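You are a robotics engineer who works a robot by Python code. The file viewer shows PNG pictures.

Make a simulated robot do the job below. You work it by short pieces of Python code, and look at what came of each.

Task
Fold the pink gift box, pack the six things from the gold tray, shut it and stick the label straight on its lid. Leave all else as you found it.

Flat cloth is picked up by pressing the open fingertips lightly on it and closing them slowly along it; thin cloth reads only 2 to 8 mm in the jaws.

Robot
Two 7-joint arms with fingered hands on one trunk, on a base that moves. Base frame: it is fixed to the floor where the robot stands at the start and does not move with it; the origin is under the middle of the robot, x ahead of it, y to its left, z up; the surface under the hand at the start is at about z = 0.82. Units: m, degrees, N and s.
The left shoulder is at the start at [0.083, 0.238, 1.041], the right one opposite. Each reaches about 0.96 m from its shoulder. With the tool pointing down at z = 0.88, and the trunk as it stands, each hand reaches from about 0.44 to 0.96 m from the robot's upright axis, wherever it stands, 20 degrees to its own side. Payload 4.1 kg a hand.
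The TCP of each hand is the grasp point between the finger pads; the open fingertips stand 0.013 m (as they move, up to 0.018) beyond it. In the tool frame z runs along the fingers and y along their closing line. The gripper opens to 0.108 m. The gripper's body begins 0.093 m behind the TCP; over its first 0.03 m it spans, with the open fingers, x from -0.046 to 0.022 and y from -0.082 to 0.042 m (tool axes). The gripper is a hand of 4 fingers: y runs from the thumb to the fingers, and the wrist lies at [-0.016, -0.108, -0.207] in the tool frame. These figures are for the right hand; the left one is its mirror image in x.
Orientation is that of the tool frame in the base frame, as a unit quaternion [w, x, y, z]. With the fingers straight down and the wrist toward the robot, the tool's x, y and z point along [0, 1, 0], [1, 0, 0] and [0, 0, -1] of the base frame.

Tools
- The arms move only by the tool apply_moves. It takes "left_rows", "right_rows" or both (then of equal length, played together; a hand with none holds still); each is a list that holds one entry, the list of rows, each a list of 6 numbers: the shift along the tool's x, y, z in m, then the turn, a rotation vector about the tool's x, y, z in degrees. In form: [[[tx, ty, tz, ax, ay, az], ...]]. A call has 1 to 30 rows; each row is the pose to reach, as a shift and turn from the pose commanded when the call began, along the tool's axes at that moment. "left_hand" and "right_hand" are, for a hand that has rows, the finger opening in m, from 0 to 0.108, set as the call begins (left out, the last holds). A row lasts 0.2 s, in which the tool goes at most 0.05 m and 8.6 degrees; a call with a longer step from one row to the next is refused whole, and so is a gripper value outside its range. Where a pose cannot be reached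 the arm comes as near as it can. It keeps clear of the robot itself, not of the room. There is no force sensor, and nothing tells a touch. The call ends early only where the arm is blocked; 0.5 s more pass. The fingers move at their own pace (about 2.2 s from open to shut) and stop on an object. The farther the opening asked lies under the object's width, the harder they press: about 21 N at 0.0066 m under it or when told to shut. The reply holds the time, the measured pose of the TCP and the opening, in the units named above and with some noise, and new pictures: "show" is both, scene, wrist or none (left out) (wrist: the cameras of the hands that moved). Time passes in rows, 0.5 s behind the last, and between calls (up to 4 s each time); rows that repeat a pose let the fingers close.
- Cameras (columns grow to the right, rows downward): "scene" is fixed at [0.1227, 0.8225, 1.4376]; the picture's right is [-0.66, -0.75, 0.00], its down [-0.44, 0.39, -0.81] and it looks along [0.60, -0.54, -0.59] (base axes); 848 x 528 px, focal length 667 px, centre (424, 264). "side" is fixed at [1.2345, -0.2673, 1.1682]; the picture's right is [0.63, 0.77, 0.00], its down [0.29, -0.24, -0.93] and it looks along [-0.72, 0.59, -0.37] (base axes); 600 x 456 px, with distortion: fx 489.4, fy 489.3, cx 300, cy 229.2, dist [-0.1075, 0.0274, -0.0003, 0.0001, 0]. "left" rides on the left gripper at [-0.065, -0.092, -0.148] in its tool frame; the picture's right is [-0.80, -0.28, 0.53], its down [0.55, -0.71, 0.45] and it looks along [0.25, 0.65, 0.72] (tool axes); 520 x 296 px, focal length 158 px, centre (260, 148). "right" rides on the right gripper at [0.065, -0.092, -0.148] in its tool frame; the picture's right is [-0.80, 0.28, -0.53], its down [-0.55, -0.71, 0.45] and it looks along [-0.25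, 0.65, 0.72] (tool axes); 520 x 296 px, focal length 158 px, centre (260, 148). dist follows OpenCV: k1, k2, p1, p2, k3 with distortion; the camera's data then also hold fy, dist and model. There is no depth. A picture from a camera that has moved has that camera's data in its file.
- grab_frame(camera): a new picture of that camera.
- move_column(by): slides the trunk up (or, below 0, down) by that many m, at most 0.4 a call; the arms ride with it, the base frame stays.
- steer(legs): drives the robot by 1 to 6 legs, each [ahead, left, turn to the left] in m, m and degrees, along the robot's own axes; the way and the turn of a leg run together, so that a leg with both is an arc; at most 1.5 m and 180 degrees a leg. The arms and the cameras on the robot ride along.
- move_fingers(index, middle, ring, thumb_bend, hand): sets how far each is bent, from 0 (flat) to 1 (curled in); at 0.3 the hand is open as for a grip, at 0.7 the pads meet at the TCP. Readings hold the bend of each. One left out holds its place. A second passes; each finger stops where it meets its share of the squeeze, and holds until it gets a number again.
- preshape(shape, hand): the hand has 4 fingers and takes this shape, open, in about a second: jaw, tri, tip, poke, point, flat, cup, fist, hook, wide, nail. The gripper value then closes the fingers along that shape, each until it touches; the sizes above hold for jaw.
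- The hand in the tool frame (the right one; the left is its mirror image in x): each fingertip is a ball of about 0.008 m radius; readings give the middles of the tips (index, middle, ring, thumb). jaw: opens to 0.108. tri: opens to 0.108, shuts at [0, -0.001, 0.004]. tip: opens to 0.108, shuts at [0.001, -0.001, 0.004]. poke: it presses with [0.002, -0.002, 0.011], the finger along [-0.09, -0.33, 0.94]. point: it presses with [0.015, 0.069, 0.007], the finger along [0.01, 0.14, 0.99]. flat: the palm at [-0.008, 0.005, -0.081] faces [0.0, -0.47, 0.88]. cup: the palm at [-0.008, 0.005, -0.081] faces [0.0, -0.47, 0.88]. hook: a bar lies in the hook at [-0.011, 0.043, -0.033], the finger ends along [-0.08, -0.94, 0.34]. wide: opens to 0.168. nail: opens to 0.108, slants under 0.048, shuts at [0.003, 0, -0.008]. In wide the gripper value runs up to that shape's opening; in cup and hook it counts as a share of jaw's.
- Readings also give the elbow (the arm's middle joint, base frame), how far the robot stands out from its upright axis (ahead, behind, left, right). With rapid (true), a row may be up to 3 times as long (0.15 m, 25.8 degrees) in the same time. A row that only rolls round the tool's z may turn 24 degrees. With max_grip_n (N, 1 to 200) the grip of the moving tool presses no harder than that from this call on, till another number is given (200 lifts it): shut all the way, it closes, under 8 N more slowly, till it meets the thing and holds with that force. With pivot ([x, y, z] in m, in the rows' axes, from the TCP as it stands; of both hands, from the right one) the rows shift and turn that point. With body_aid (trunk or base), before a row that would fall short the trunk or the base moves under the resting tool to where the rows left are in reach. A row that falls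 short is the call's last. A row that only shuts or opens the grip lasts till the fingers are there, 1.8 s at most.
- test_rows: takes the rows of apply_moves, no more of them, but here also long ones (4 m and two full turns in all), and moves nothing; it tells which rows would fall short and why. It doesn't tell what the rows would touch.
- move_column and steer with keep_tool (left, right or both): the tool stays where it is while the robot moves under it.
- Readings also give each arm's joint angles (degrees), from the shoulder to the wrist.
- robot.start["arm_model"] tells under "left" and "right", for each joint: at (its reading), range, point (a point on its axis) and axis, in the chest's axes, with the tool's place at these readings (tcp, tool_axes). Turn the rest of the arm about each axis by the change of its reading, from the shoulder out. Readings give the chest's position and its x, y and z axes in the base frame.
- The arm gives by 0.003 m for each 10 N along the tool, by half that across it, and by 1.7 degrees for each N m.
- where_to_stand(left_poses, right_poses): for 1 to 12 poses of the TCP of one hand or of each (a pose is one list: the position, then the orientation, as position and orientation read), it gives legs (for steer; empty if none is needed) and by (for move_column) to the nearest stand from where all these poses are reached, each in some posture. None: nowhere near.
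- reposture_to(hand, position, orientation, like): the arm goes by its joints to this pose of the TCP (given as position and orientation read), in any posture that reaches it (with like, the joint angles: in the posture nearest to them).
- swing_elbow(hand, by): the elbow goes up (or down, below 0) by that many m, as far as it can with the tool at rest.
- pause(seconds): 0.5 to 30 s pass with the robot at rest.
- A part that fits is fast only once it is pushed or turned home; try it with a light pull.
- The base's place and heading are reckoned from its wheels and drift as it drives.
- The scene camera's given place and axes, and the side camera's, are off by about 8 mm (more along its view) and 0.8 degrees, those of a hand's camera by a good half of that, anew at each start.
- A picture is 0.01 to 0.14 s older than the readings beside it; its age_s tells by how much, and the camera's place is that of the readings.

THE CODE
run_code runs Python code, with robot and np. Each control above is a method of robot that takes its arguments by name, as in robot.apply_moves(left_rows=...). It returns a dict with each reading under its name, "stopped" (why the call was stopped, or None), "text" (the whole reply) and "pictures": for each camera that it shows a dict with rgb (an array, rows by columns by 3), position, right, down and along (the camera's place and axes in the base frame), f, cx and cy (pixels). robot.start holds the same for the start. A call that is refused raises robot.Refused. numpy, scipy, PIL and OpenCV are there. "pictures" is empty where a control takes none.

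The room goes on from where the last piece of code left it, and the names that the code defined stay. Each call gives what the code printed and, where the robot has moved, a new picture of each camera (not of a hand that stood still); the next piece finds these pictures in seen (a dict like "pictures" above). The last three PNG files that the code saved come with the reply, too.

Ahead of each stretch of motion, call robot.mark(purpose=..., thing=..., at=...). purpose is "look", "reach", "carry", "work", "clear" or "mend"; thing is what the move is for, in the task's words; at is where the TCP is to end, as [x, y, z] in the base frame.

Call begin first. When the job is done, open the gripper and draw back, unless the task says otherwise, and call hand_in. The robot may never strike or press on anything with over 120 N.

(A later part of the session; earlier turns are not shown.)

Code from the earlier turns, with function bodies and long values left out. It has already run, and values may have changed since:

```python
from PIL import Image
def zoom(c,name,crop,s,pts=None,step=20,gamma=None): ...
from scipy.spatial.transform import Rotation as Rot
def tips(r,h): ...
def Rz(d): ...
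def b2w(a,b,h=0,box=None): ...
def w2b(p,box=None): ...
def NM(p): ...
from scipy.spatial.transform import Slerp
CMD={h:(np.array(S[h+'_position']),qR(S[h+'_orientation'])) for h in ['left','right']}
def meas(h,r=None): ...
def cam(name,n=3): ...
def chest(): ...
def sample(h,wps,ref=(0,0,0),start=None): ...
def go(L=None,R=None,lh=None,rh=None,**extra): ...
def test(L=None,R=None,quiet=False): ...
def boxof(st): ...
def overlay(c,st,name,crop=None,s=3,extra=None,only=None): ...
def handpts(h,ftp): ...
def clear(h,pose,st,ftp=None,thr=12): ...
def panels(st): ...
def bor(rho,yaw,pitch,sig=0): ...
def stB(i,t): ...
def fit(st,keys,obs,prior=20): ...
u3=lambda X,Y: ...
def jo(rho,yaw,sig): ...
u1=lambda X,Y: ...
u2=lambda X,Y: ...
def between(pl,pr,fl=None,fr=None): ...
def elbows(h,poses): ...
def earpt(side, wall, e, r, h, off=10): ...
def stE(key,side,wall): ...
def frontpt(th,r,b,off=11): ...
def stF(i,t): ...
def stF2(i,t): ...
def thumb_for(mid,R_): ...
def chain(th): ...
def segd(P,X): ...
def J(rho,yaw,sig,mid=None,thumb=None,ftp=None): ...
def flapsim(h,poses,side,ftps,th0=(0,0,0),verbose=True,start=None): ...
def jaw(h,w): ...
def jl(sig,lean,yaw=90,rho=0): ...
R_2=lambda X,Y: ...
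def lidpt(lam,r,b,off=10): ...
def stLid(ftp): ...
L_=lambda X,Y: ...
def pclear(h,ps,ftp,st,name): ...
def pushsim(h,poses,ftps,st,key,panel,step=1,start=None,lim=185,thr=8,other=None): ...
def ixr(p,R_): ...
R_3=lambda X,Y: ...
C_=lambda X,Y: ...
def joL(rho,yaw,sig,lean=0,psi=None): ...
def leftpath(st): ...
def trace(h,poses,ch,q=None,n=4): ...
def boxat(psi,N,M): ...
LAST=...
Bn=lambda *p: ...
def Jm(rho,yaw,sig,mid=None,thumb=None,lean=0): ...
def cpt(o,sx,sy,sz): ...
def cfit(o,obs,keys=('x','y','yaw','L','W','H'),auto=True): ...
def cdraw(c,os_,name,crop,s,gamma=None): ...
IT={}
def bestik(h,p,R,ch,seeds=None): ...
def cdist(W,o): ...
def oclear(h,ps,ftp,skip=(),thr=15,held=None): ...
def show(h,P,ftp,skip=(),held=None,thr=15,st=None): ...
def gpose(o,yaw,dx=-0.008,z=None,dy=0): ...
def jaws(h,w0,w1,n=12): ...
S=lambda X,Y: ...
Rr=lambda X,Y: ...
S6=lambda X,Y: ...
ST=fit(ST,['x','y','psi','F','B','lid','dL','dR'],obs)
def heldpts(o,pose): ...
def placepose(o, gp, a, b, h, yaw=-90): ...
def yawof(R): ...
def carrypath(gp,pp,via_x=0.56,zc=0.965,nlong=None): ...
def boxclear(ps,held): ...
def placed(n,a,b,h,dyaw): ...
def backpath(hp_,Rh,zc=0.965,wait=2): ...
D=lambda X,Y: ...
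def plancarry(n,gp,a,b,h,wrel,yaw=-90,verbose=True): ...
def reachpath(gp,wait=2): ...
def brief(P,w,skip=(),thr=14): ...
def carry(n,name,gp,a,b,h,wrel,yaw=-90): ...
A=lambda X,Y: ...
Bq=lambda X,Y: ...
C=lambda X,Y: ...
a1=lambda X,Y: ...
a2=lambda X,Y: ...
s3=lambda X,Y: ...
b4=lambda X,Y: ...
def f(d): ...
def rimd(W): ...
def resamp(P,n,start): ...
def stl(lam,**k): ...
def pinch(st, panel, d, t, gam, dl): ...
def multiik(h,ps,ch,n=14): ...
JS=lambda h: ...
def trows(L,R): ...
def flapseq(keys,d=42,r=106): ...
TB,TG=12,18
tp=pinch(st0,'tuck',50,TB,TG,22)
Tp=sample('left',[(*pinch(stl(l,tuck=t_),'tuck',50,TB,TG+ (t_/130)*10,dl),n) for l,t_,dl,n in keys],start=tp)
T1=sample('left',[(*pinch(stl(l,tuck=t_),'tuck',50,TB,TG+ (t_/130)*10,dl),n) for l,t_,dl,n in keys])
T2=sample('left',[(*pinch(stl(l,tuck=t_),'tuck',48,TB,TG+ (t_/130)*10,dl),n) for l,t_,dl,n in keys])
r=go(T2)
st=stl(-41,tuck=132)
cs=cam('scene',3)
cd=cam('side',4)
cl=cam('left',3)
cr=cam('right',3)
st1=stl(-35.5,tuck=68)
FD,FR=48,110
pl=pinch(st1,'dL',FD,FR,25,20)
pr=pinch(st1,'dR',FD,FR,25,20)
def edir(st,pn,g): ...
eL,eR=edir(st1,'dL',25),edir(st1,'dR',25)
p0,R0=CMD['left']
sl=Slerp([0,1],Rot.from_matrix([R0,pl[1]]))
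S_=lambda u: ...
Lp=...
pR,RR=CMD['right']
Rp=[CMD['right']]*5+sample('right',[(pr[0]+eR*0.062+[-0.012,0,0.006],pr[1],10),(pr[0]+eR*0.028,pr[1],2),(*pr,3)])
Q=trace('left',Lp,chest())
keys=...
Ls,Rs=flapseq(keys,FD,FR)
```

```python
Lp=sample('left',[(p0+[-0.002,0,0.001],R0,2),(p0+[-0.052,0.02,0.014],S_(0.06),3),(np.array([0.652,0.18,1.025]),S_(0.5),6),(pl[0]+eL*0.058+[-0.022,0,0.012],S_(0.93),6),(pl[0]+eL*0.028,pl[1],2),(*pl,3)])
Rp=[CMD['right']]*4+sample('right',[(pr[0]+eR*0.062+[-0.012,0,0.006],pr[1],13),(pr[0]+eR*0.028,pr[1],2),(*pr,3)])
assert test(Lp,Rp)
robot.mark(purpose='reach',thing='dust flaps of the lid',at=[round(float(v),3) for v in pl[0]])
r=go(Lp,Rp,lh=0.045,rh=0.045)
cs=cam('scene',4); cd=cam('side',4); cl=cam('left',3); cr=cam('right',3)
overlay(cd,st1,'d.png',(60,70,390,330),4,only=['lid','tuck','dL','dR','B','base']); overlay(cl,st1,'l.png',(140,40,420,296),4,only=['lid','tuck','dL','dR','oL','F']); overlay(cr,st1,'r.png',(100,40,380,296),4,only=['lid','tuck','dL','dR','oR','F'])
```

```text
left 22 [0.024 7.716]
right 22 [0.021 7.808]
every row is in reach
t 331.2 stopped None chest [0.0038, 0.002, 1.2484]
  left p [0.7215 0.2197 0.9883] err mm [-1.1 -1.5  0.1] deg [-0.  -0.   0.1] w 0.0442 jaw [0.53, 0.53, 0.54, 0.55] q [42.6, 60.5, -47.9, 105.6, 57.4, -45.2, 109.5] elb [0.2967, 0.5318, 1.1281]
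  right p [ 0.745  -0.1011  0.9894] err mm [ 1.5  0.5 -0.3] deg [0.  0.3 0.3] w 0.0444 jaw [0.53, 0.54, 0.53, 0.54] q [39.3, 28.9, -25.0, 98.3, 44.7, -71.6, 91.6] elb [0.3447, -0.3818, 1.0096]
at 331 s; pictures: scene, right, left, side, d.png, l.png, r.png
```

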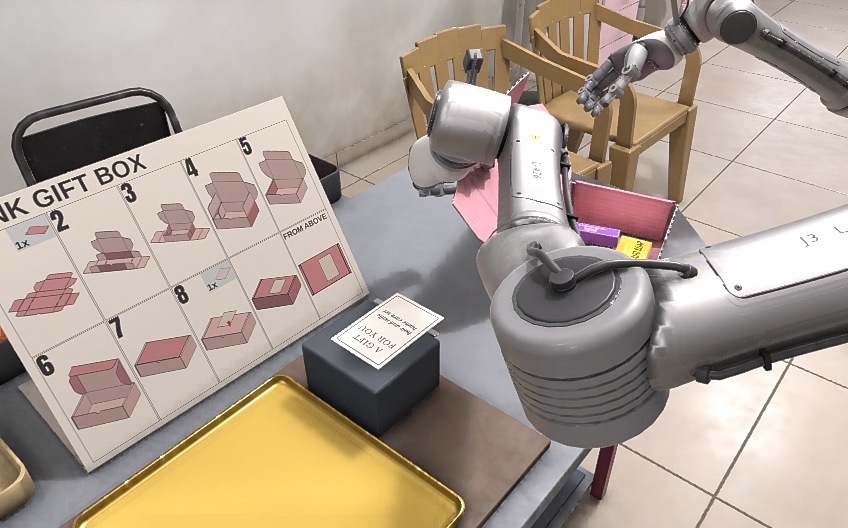

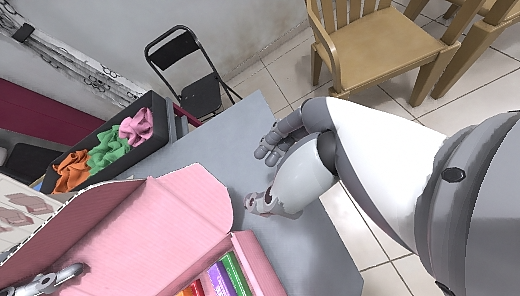

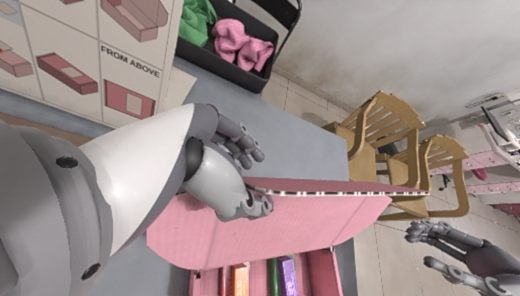

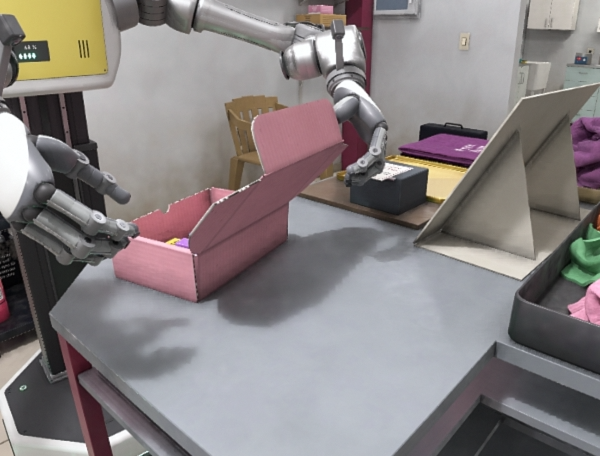

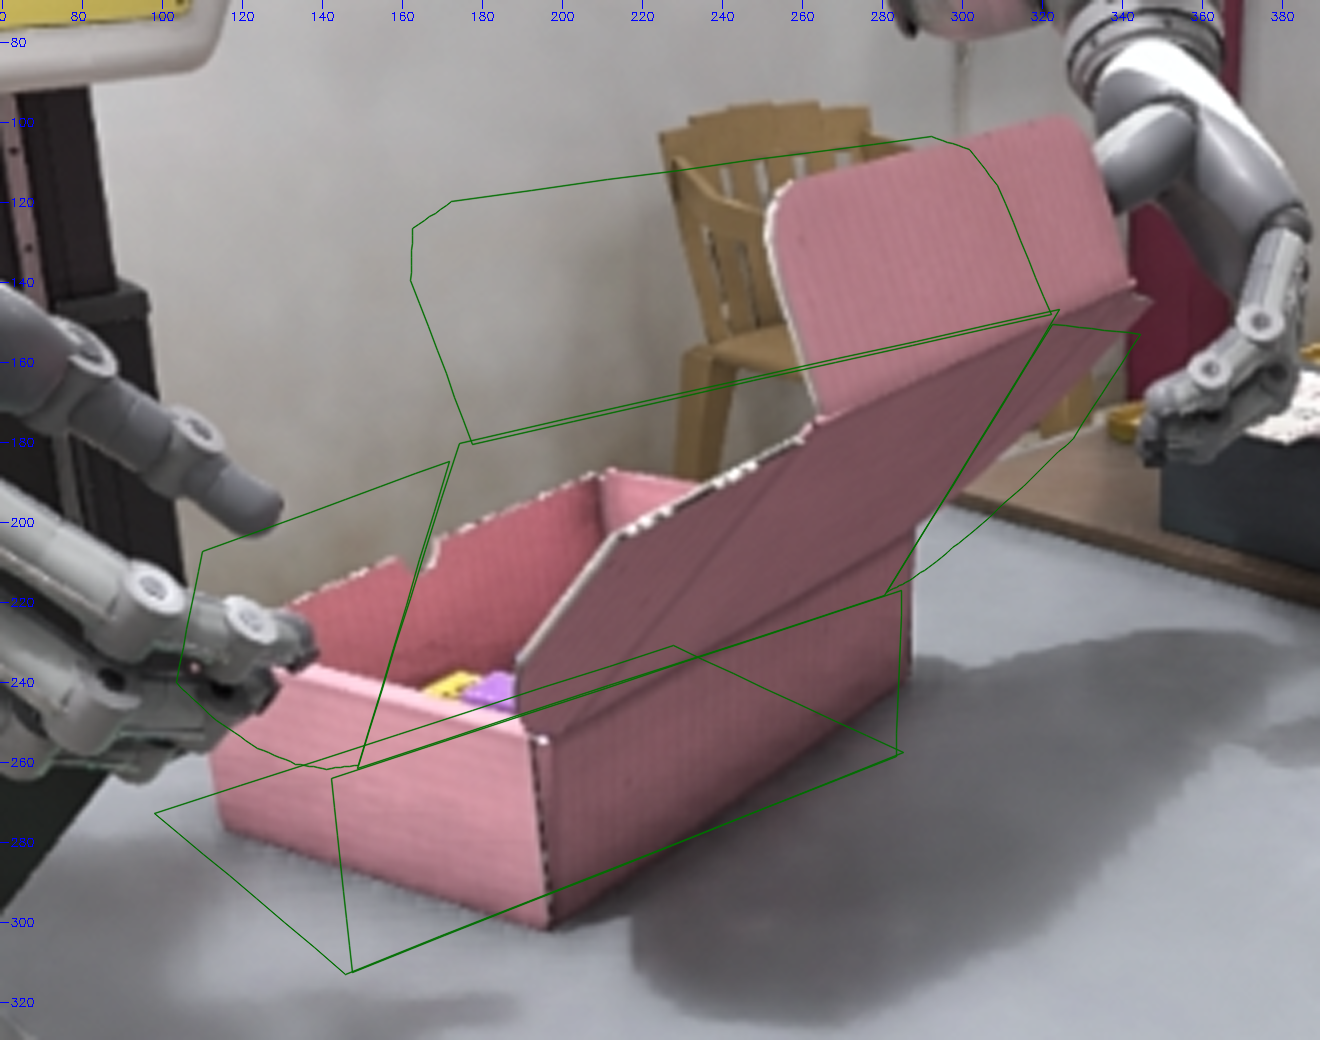

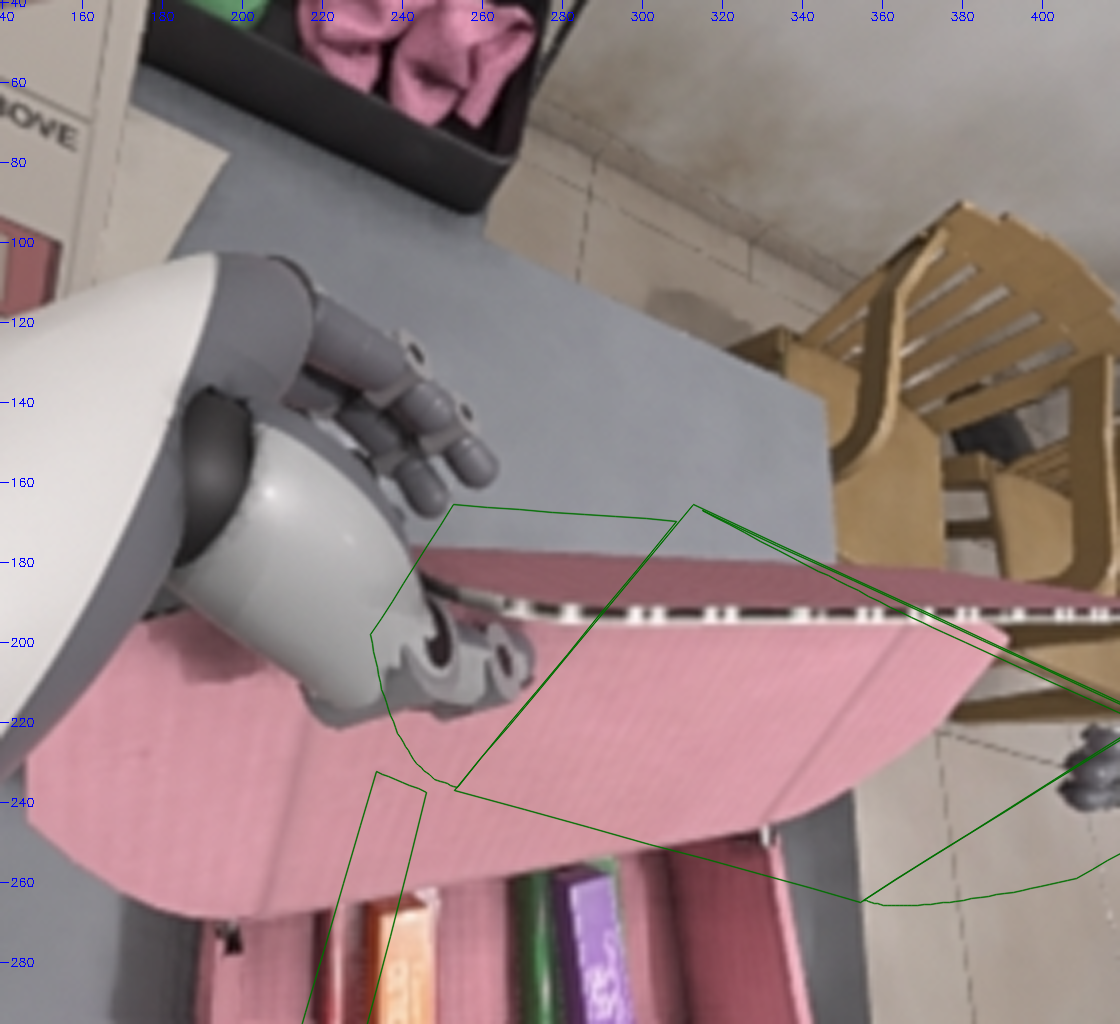

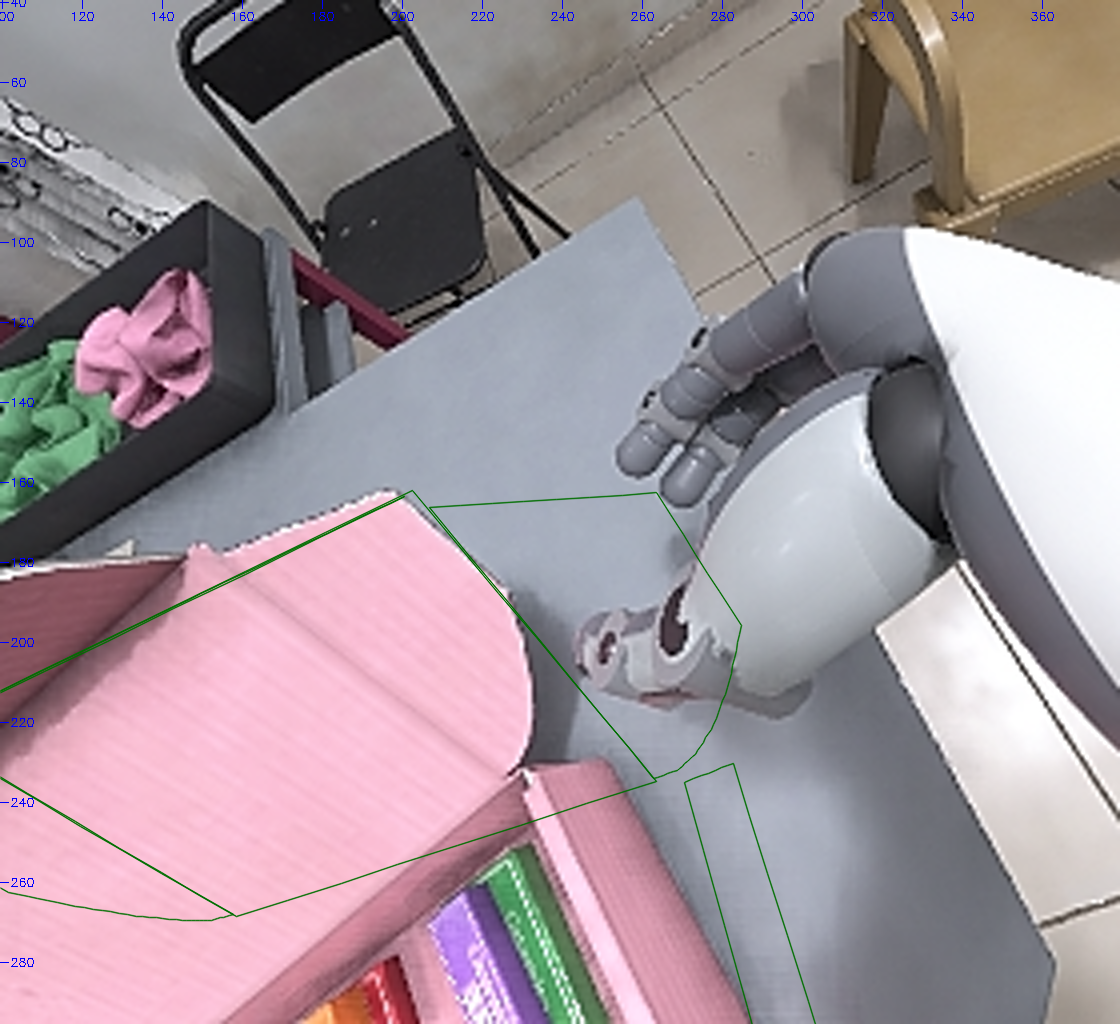

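```python
cs=cam('scene',4); cd=cam('side',4); cl=cam('left',3); cr=cam('right',3)
zoom(cs,'s.png',(250,60,650,360),3)
zoom(cd,'d.png',(80,90,420,330),3.5)
im=np.vstack([zoom(cl,None,(0,0,520,296),2),zoom(cr,None,(0,0,520,296),2)]); Image.fromarray(im).save('w.png')
```

```text
at 331 s; pictures: s.png, d.png, w.png
```

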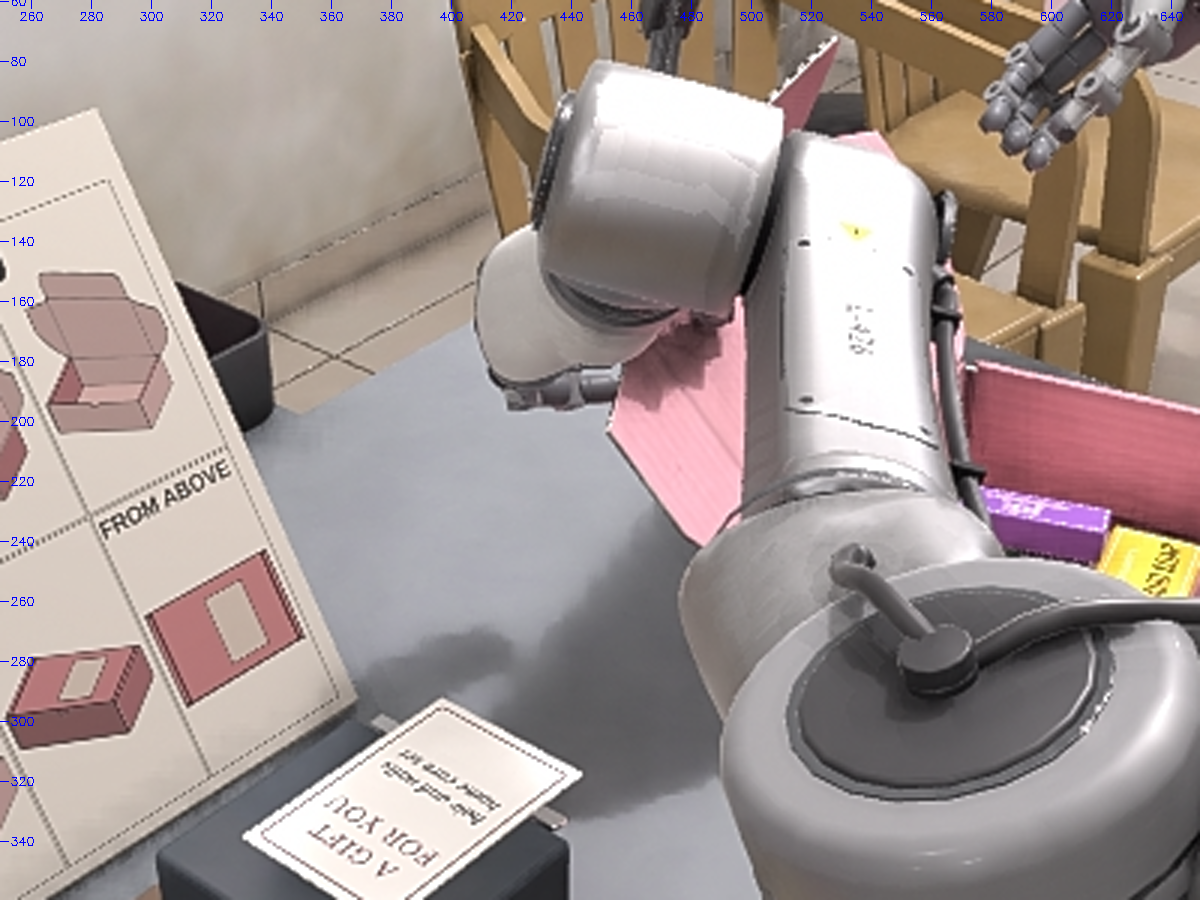

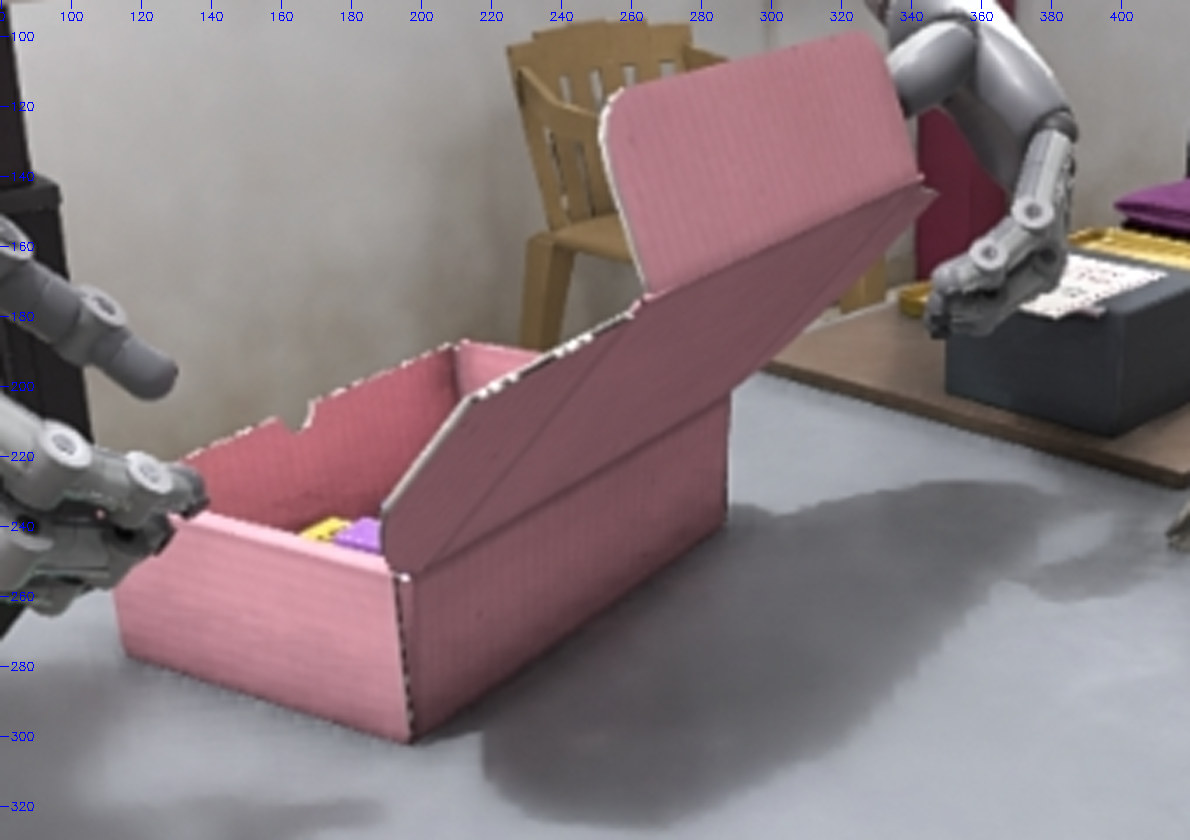

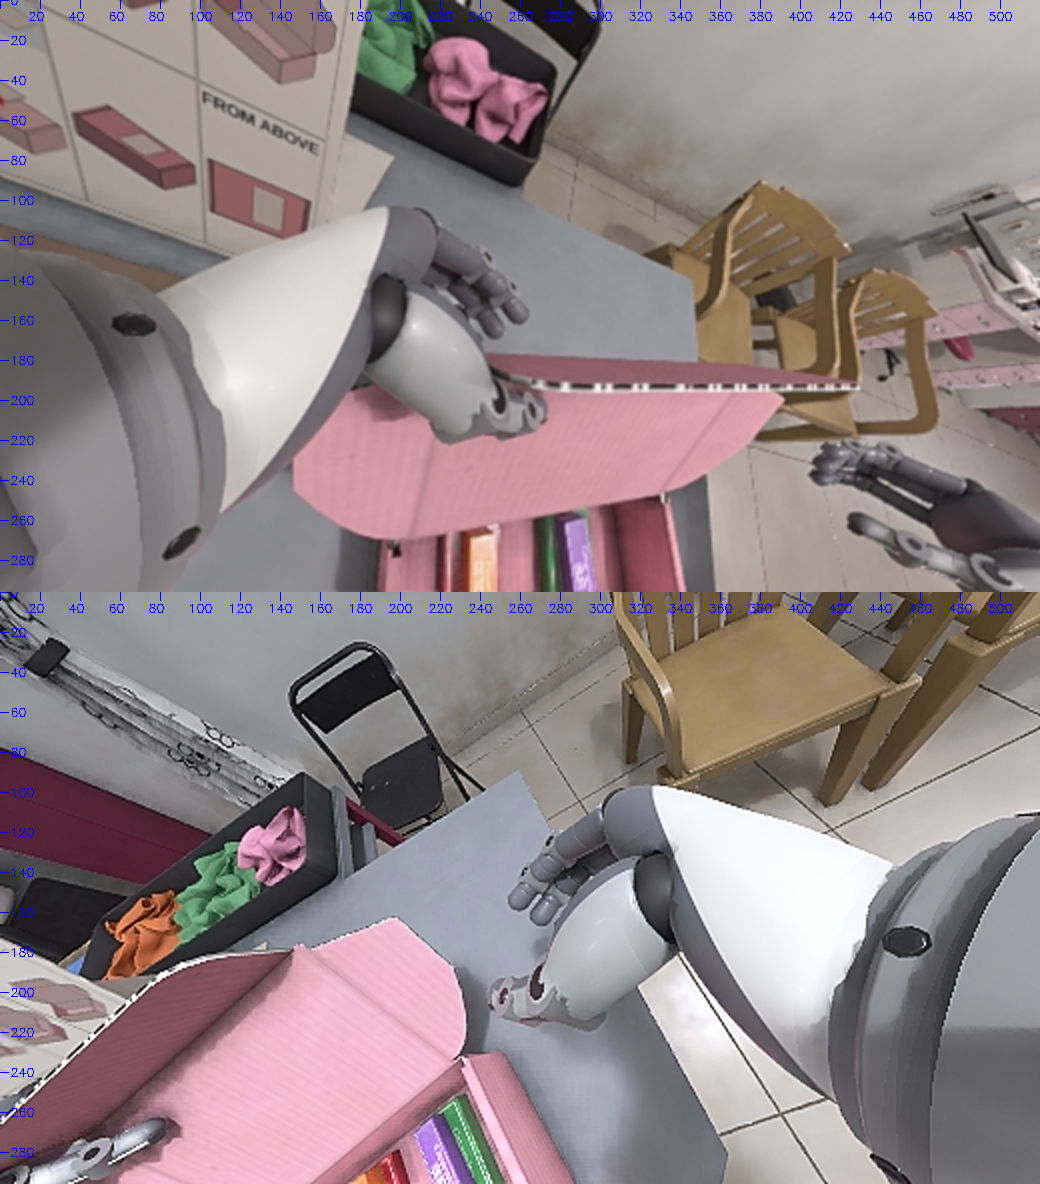

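```python
obs=[(cd,'base',80.5,-123,(197.5,302),-3),(cd,'base',80.5,123,(287.3,238.5),-3),(cd,'base',-80.5,-123,(115.3,277),-3),
(cd,'F',-152.6,120,(211,187)),(cd,'B',152,-120,(195,254.5)),(cd,'dR',276.7,-175.6,(213,203)),(cd,'dL',276.7,175.6,(347,144.7)),(cd,'lid',306,-112,(263.3,174.3)),(cd,'lid',306,112,(342.3,140))]
s0=dict(ST,x=0.58,y=0.10,psi=20,tuck=60)
s1=fit(s0,['x','y','psi','lid','dL','dR','B'],obs)
overlay(cd,s1,'d.png',(80,90,420,330),3.5)
overlay(cs,s1,'s.png',(400,50,760,360),3)
im=np.vstack([overlay(cl,s1,None,None,2),overlay(cr,s1,None,None,2)]); Image.fromarray(im).save('w.png')
```

```text
{'x': 0.5703, 'y': 0.0845, 'psi': 22.1405, 'lid': -36.6174, 'dL': 0.016, 'dR': 4.9942, 'B': 85.3214} res [ 0.2  0.8 -0.1  1.6  0.5 -0.6 -1.2 -0.2  1.4 -1.7 -0.4  0.3 -0.   0.  -0.7  0.8  0.2 -0.4]
at 331 s; pictures: d.png, s.png, w.png
```

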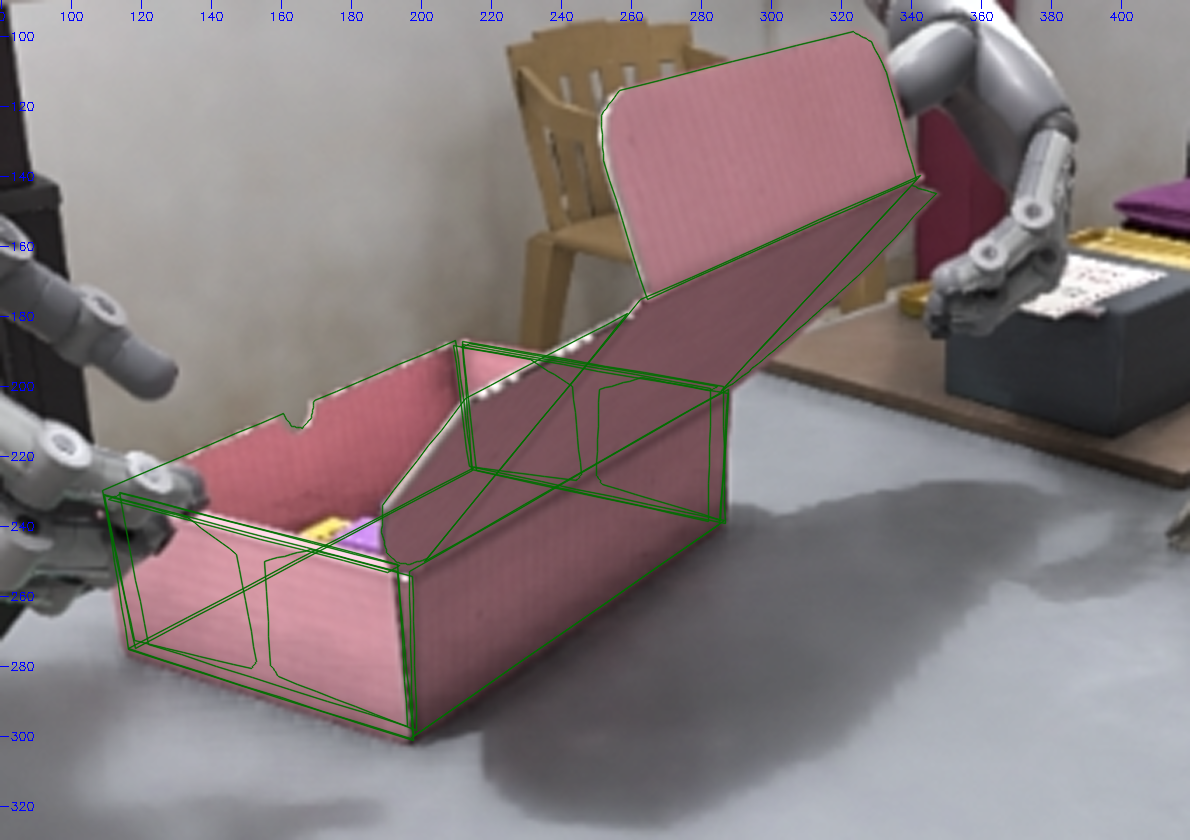

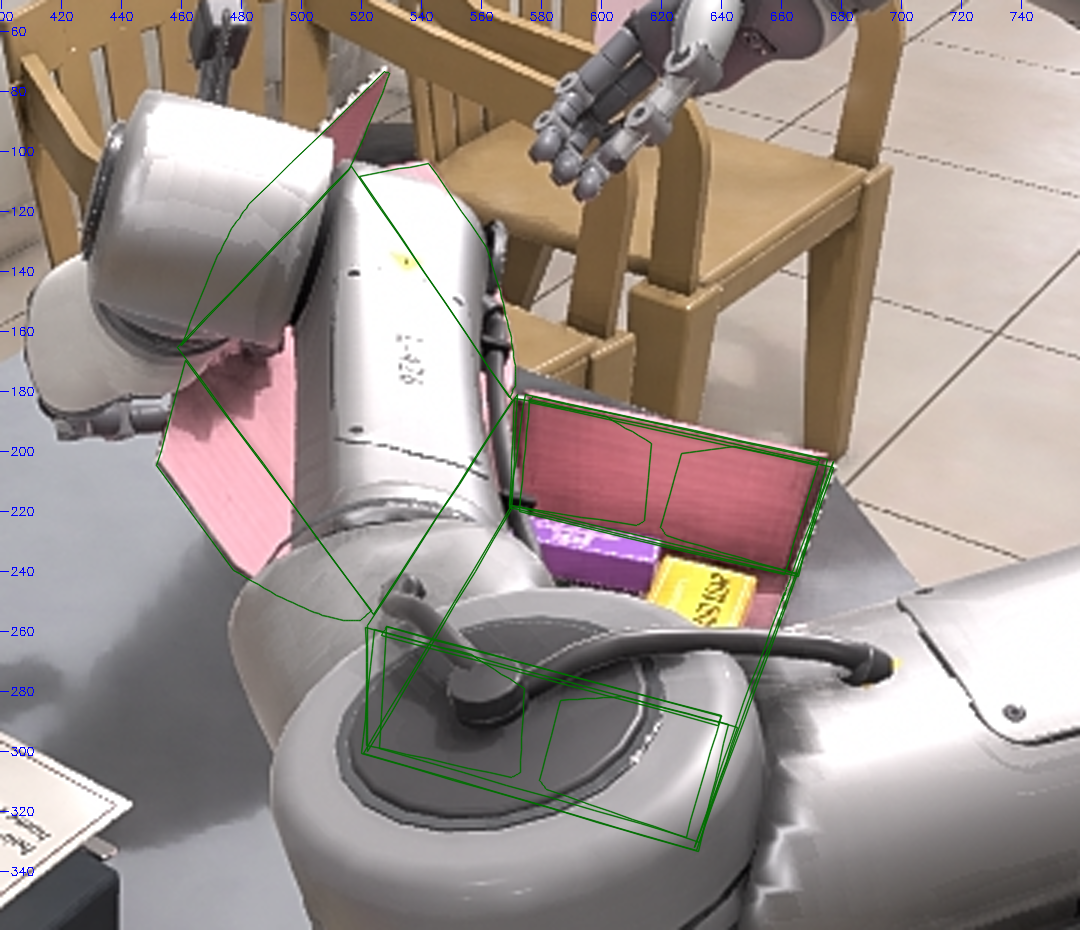

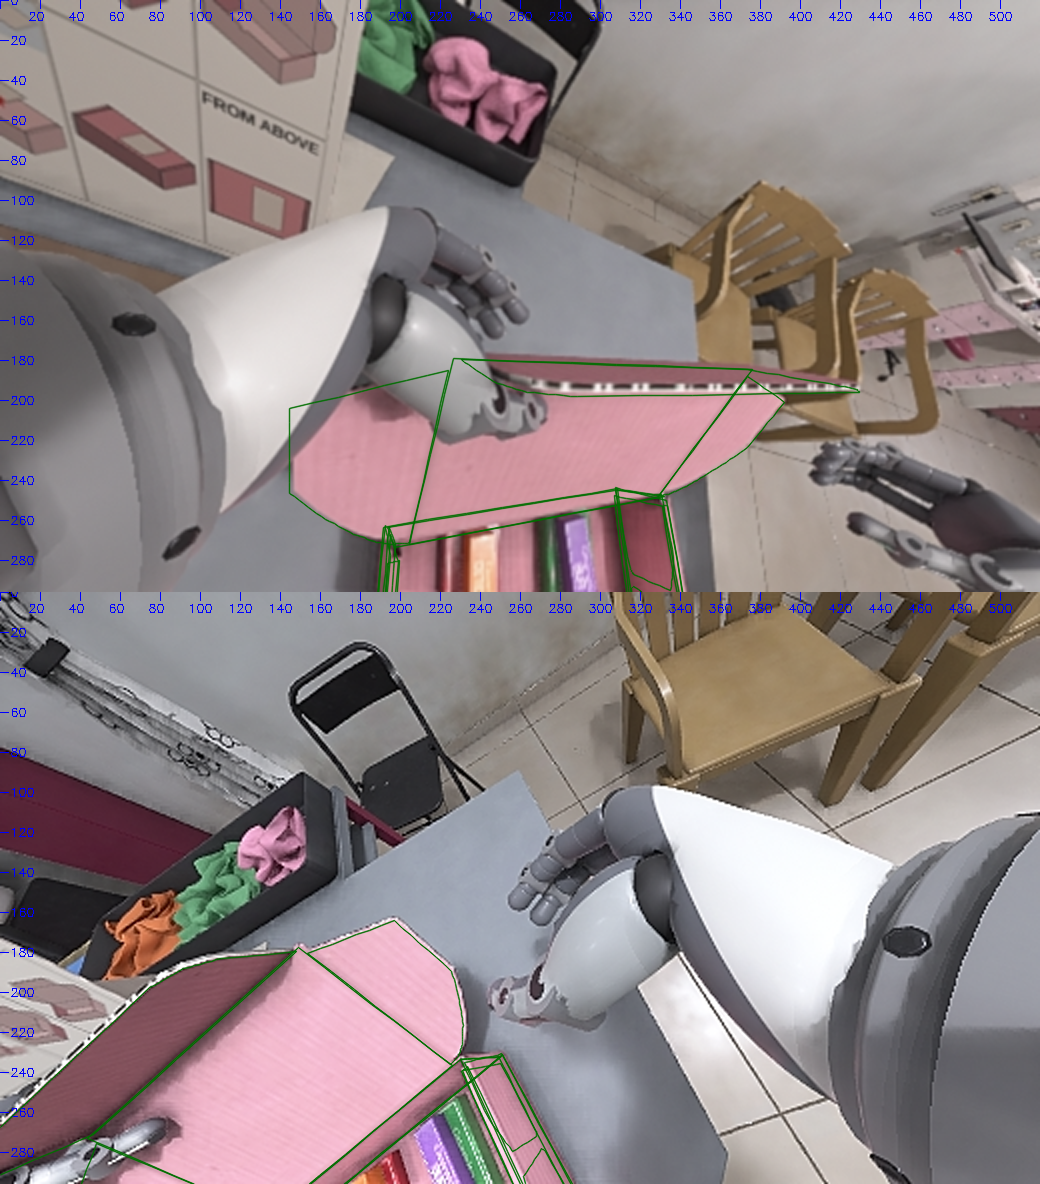

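```python
ST_old=dict(ST); ST=dict(s1); BOX=boxof(ST)
```

```text
at 331 s; pictures: none, as the robot has not moved
```

```python
print('L',clear('left',meas('left'),ST,thr=25))
print('R',clear('right',meas('right'),ST,thr=40))
P_=panels(ST)
def inpanel(W,pn,st=None):
    st=st or ST; T_=panels(st)[pn][0]; Wb=w2b(np.atleast_2d(W),boxof(st)); return np.round((Wb-T_[:3,3])@T_[:3,:3],1)
print('tips in lid frame',inpanel(tips(LAST,'left'),'lid'))
print('tcp',inpanel(meas('left')[0],'lid'))
Rb=Rz(ST['psi'])@P_['lid'][0][:3,:3]; print('tool axes in lid frame\n',np.round(Rb.T@meas('left')[1],2))
nm,Pt,rad=handpts('left',LAST['left_fingertips']); p,R=meas('left'); W=p+Pt@R.T
Q=inpanel(W,'lid')
for n_,q_,r_ in zip(nm,Q,rad):
    if 'thumb' in n_: print(n_,q_,r_)
print(LAST['left_bend'],LAST['left_fingertips'],LAST['left_grip_width'])
print([ (k,np.round(NM(b2w(a,b,0,box=BOX)))) for k,(a,b) in dict(FL=(-80,123),FR=(-80,-123),BL=(80,123),BR=(80,-123)).items()])
```

```text
L thumb/lid 0, thumb/tuck 0, palm/dL 25, thumb/dL 20
R 
tips in lid frame [[305.2  62.6 -46.7]
 [290.1  73.3 -51.6]
 [278.   86.4 -53.9]
 [279.4  65.2   8.3]]
tcp [[291.9  68.3 -19.2]]
tool axes in lid frame
 [[-0.8   0.28 -0.53]
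 [ 0.57  0.08 -0.82]
 [-0.19 -0.96 -0.23]]
thumb [338.9 151.7  33.4] 16.0
thumb [333.7 144.7  33.4] 15.333333333333334
thumb [328.4 137.8  33.3] 14.666666666666668
thumb [323.2 130.9  33.2] 14.0
thumb [318.  123.9  33.2] 13.333333333333334
thumb [312.8 117.   33.1] 12.666666666666668
thumb [307.6 110.   33. ] 12.0
thumb [307.6 110.   33. ] 11.0
thumb [302.9 102.6  28.9] 10.500000000000002
thumb [298.2  95.1  24.8] 10.0
thumb [293.5  87.6  20.7] 9.5
thumb [288.8  80.1  16.6] 9.0
thumb [284.1  72.6  12.5] 8.5
thumb [279.4  65.2   8.3] 8.0
[0.53, 0.53, 0.54, 0.55] [[-0.0087, 0.0296, 0.0039], [0.0104, 0.0309, 0.0043], [0.028, 0.0307, 0.0005], [0.0031, -0.0301, 0.0029]] 0.0442
[('FL', array([ 47., 358.])), ('FR', array([101., 118.])), ('BL', array([203., 393.])), ('BR', array([257., 153.]))]
at 331 s; pictures: none, as the robot has not moved
```

```python
print(FD,FR)
keys=[(-36,3,25,20),(-33,25,25,24),(-30,50,25,8),(-25,75,26,-10),(-20,94,28,-24),(-5,94,34,-24),(12,94,42,-24),(30,94,50,-24),(46,94,58,-24)]
L,R=flapseq(keys,FD,FR)
print(trows(L,R))
for h,P in (('left',L),('right',R)):
    print(h); 
    T=trace(h,P,chest()); 
    for k,ps,t in zip(keys,P,T): print(k,np.round(ps[0],3),np.round(t).astype(int))
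```

```text
48 110
every row is in reach
left
(-36, 3, 25, 20) [0.646 0.29  0.988] [ 20  61 -29 121  38 -59 128   0  23]
(-33, 25, 25, 24) [0.629 0.277 1.001] [  24   40  -29  127    9 -101  132    0   14]
(-30, 50, 25, 8) [0.615 0.258 1.011] [  25   15  -19  123  -14 -114  115   12    1]
(-25, 75, 26, -10) [0.604 0.233 1.017] [  26  -13   -5  116  -45 -107   99    0    8]
(-20, 94, 28, -24) [0.599 0.214 1.017] [  25  -17   -8  114  -53 -106  108    0    6]
(-5, 94, 34, -24) [0.57  0.202 1.011] [  14  -14  -19  119  -56 -100  117    0    9]
(12, 94, 42, -24) [0.541 0.19  0.994] [  3 -11 -28 121 -62 -90 129   0  12]
(30, 94, 50, -24) [0.516 0.18  0.968] [ -7  -6 -34 117 -71 -78 145   0  17]
(46, 94, 58, -24) [0.501 0.174 0.938] [-13  -2 -36 111 -81 -71 162   0  10]
right
(-36, 3, 25, 20) [ 0.768 -0.01   0.988] [ 53  25 -33  77  66 -65  69   0  48]
(-33, 25, 25, 24) [ 0.746 -0.013  1.001] [ 48  26 -42  97  29 -72 104   0  43]
(-30, 50, 25, 8) [ 0.723 -0.008  1.011] [ 48  22 -42 102  19 -87 114   0  28]
(-25, 75, 26, -10) [0.698 0.002 1.017] [ 45  15 -41 105   9 -97 121   0  18]
(-20, 94, 28, -24) [0.681 0.012 1.017] [  40    5  -36  105   -5 -101  122    0   14]
(-5, 94, 34, -24) [0.652 0.    1.011] [ 28   0 -34 111 -17 -92 117   0  23]
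(12, 94, 42, -24) [ 0.623 -0.012  0.994] [ 16   0 -36 116 -25 -78 117   0  23]
(30, 94, 50, -24) [ 0.598 -0.022  0.968] [  4   0 -36 115 -34 -58 122   0  23]
(46, 94, 58, -24) [ 0.583 -0.028  0.938] [ -6  -3 -32 110 -43 -36 127   0  20]
at 331 s; pictures: scene, side
```

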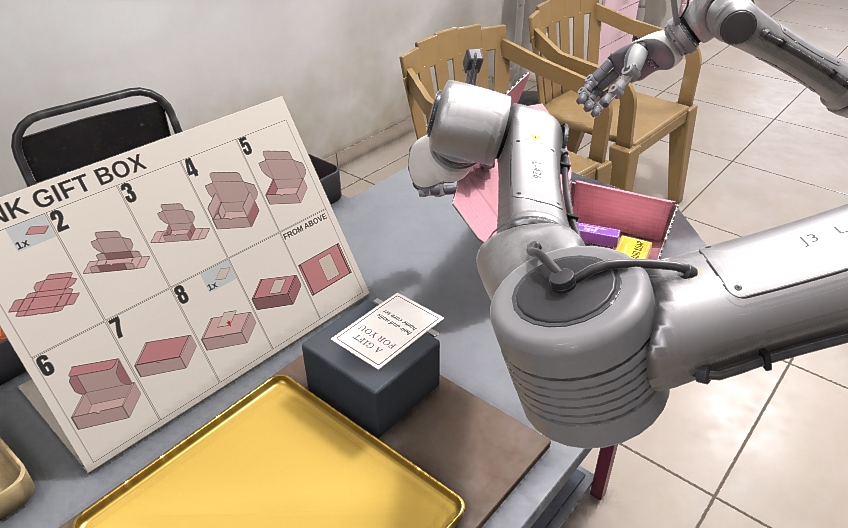

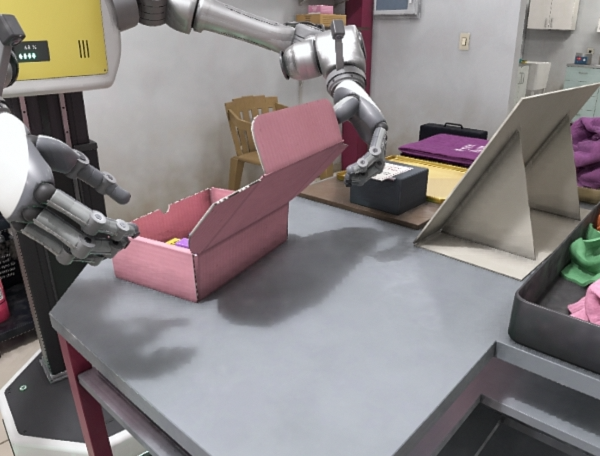

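```python
lam0=ST['lid']+ST['B']-90; print(lam0)
sA=stl(-37.5,dL=2,dR=5)
pL=pinch(sA,'dL',FD,FR,25,20); pR=pinch(sA,'dR',FD,FR,25,20)
Rl=Rz(ST['psi'])@panels(ST)['lid'][0][:3,:3]
p0,R0=CMD['left']
w1=p0+Rl@np.array([-0.010,0.014,0.012])
w2=p0+Rl@np.array([-0.022,0.050,0.022])
sl=Slerp([0,1],Rot.from_matrix([R0,pL[1]]))
L=sample('left',[(w1,sl(0.1).as_matrix(),3),(w2,sl(0.5).as_matrix(),3),(pL[0],pL[1],4)])
R=sample('right',[(pR[0]-0.04*pR[1][:,2],pR[1],6),(pR[0],pR[1],4)])
for i,(a,b) in enumerate(zip(L,R)):
    print(i,'L',clear('left',a,ST,jaw('left',0.045),12),'|',clear('left',a,sA,jaw('left',0.045),12),'|',oclear('left',a,jaw('left',0.045),skip=tuple(IT)),'|| R',clear('right',b,ST,jaw('right',0.045),12),'|',clear('right',b,sA,jaw('right',0.045),12))
print(test(L,R))
LL,RR=flapseq(keys,FD,FR)
for k,a,b in zip(keys,LL,RR):
    s_=stl(k[0],tuck=60,dL=k[1],dR=k[1])
    print(k,'L',clear('left',a,s_,JS('left'),6),oclear('left',a,JS('left'),skip=tuple(IT),thr=30),'| R',clear('right',b,s_,JS('right'),6))
```

```text
-41.29593948280574
0 L thumb/lid 3, thumb/tuck 5 | thumb/lid -6, thumb/tuck 0 |  || R  | 
1 L thumb/lid 7 | thumb/lid -1, thumb/tuck 7 |  || R  | 
2 L thumb/lid 11 | thumb/lid 3 |  || R  | 
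3 L  | thumb/lid 7 |  || R  | 
4 L  | thumb/lid 10 |  || R  | 
5 L  |  |  || R  | 
6 L  |  |  || R  | 
7 L index/dL 11 |  |  || R index/dR 9, middle/dR 10 | 
8 L index/dL 9, middle/dL 12, ring/dL 11 |  |  || R index/dR 8, middle/dR 9 | 
9 L index/dL 8, middle/dL 10, ring/dL 11 |  |  || R index/dR 10 | 
left 10 [0.014 2.318]
right 10 [0.017 3.164]
every row is in reach
True
(-36, 3, 25, 20) L index/dL -1, middle/dL 0, ring/dL -2, thumb/dL 0  | R index/dR -1, middle/dR 0, ring/dR -2, thumb/dR 0
(-33, 25, 25, 24) L index/dL -2, middle/dL -1, ring/dL -2, thumb/dL 0  | R index/dR -2, middle/dR -1, ring/dR -2, thumb/dR 0
(-30, 50, 25, 8) L index/dL 0, middle/dL 0, ring/dL -1, thumb/dL 0  | R index/dR 0, middle/dR 0, ring/dR -1, thumb/dR 0
(-25, 75, 26, -10) L index/dL 0, middle/dL 0, ring/dL 1, thumb/dL 0  | R index/dR 0, middle/dR 0, ring/dR 1, thumb/dR 0
(-20, 94, 28, -24) L index/dL -1, middle/dL -1, ring/dL 1, thumb/dL -2  | R index/dR -1, middle/dR -1, ring/dR 1, thumb/dR -2
(-5, 94, 34, -24) L index/dL -1, middle/dL -1, ring/dL 1, thumb/dL -3  | R index/dR -1, middle/dR -1, ring/dR 1, thumb/dR -3
(12, 94, 42, -24) L index/dL -1, middle/dL -1, ring/dL 1, thumb/dL -3  | R index/dR -1, middle/dR -1, ring/dR 1, thumb/dR -3
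(30, 94, 50, -24) L index/dL -1, middle/dL -1, ring/dL 2, thumb/dL -3  | R index/dR -1, middle/dR -1, ring/dR 2, thumb/dR -3
(46, 94, 58, -24) L index/dL -1, middle/dL -1, ring/dL 3, thumb/dL -2, ring/oL 4, ring/sL 4, ring/iL 4  | R index/dR -1, middle/dR -1, ring/dR 3, thumb/dR -2, ring/oR 4, ring/sR 4, ring/iR 4
at 331 s; pictures: scene, side
```

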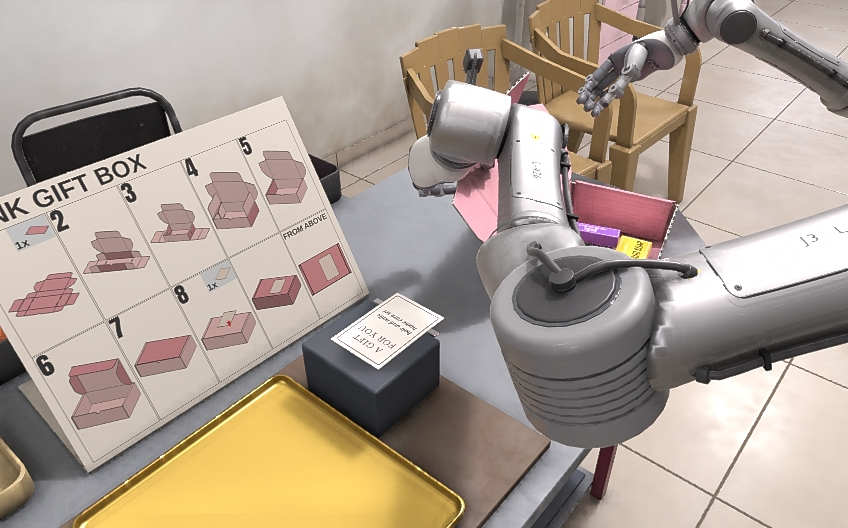

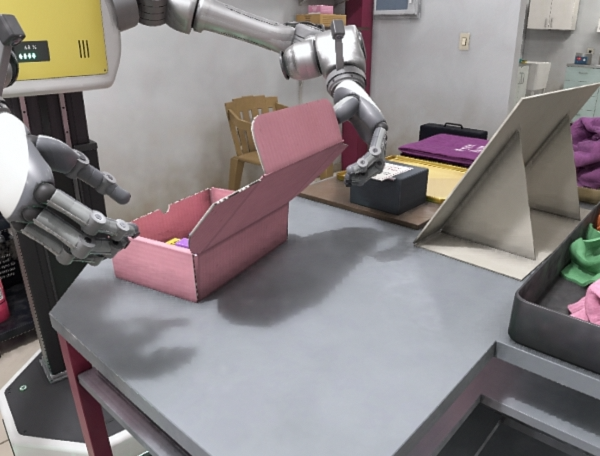

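```python
w1=p0+Rl@np.array([-0.007,0.005,0.017]); w2=p0+Rl@np.array([-0.021,0.045,0.026])
L=sample('left',[(w1,sl(0.05).as_matrix(),3),(w2,sl(0.5).as_matrix(),3),(pL[0],pL[1],4)])
for i,a in enumerate(L): print(i,clear('left',a,ST,jaw('left',0.045),9),'|',clear('left',a,sA,jaw('left',0.045),9))
if test(L,R,quiet=True):
    robot.mark(purpose='mend',thing='dust flaps of the pink gift box',at=[float(v) for v in pL[0]])
    r=go(L,R)
    cs=cam('scene',3); cd=cam('side',3); cl=cam('left',2); cr=cam('right',2)
    overlay(cd,sA,'d.png',(80,90,420,330),3.5,only=['lid','dL','dR','tuck','base','B'])
    im=np.vstack([overlay(cl,sA,None,None,2,only=['lid','dL','dR','tuck']),overlay(cr,sA,None,None,2,only=['lid','dL','dR','tuck'])]); Image.fromarray(im).save('w.png')
```

```text
0 thumb/lid 5, thumb/tuck 3 | thumb/lid -4, thumb/tuck -2
1 thumb/tuck 8 | thumb/lid 2, thumb/tuck 2
2  | thumb/lid 8, thumb/tuck 8
3  | 
4  | 
5  | 
6  | 
7 index/dL 8 | 
8 index/dL 8 | 
9 index/dL 8 | 
t 333.7 stopped None chest [0.0061, 0.0011, 1.2494]
  left p [0.6488 0.2908 0.9869] err mm [ 0.2 -0.3  1.6] deg [-0.1  0.2 -0. ] w 0.0442 jaw [0.53, 0.53, 0.54, 0.55] q [25.7, 69.3, -39.0, 121.4, 40.0, -50.9, 134.9] elb [0.2111, 0.5792, 1.1303]
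  right p [ 0.7702 -0.0086  0.989 ] err mm [1.6 0.8 2. ] deg [-0.2 -0.1  0.1] w 0.0444 jaw [0.53, 0.54, 0.53, 0.54] q [52.2, 21.9, -29.1, 78.1, 59.9, -69.5, 71.2] elb [0.4068, -0.3127, 1.0576]
at 334 s; pictures: scene, right, left, side, d.png, w.png
```

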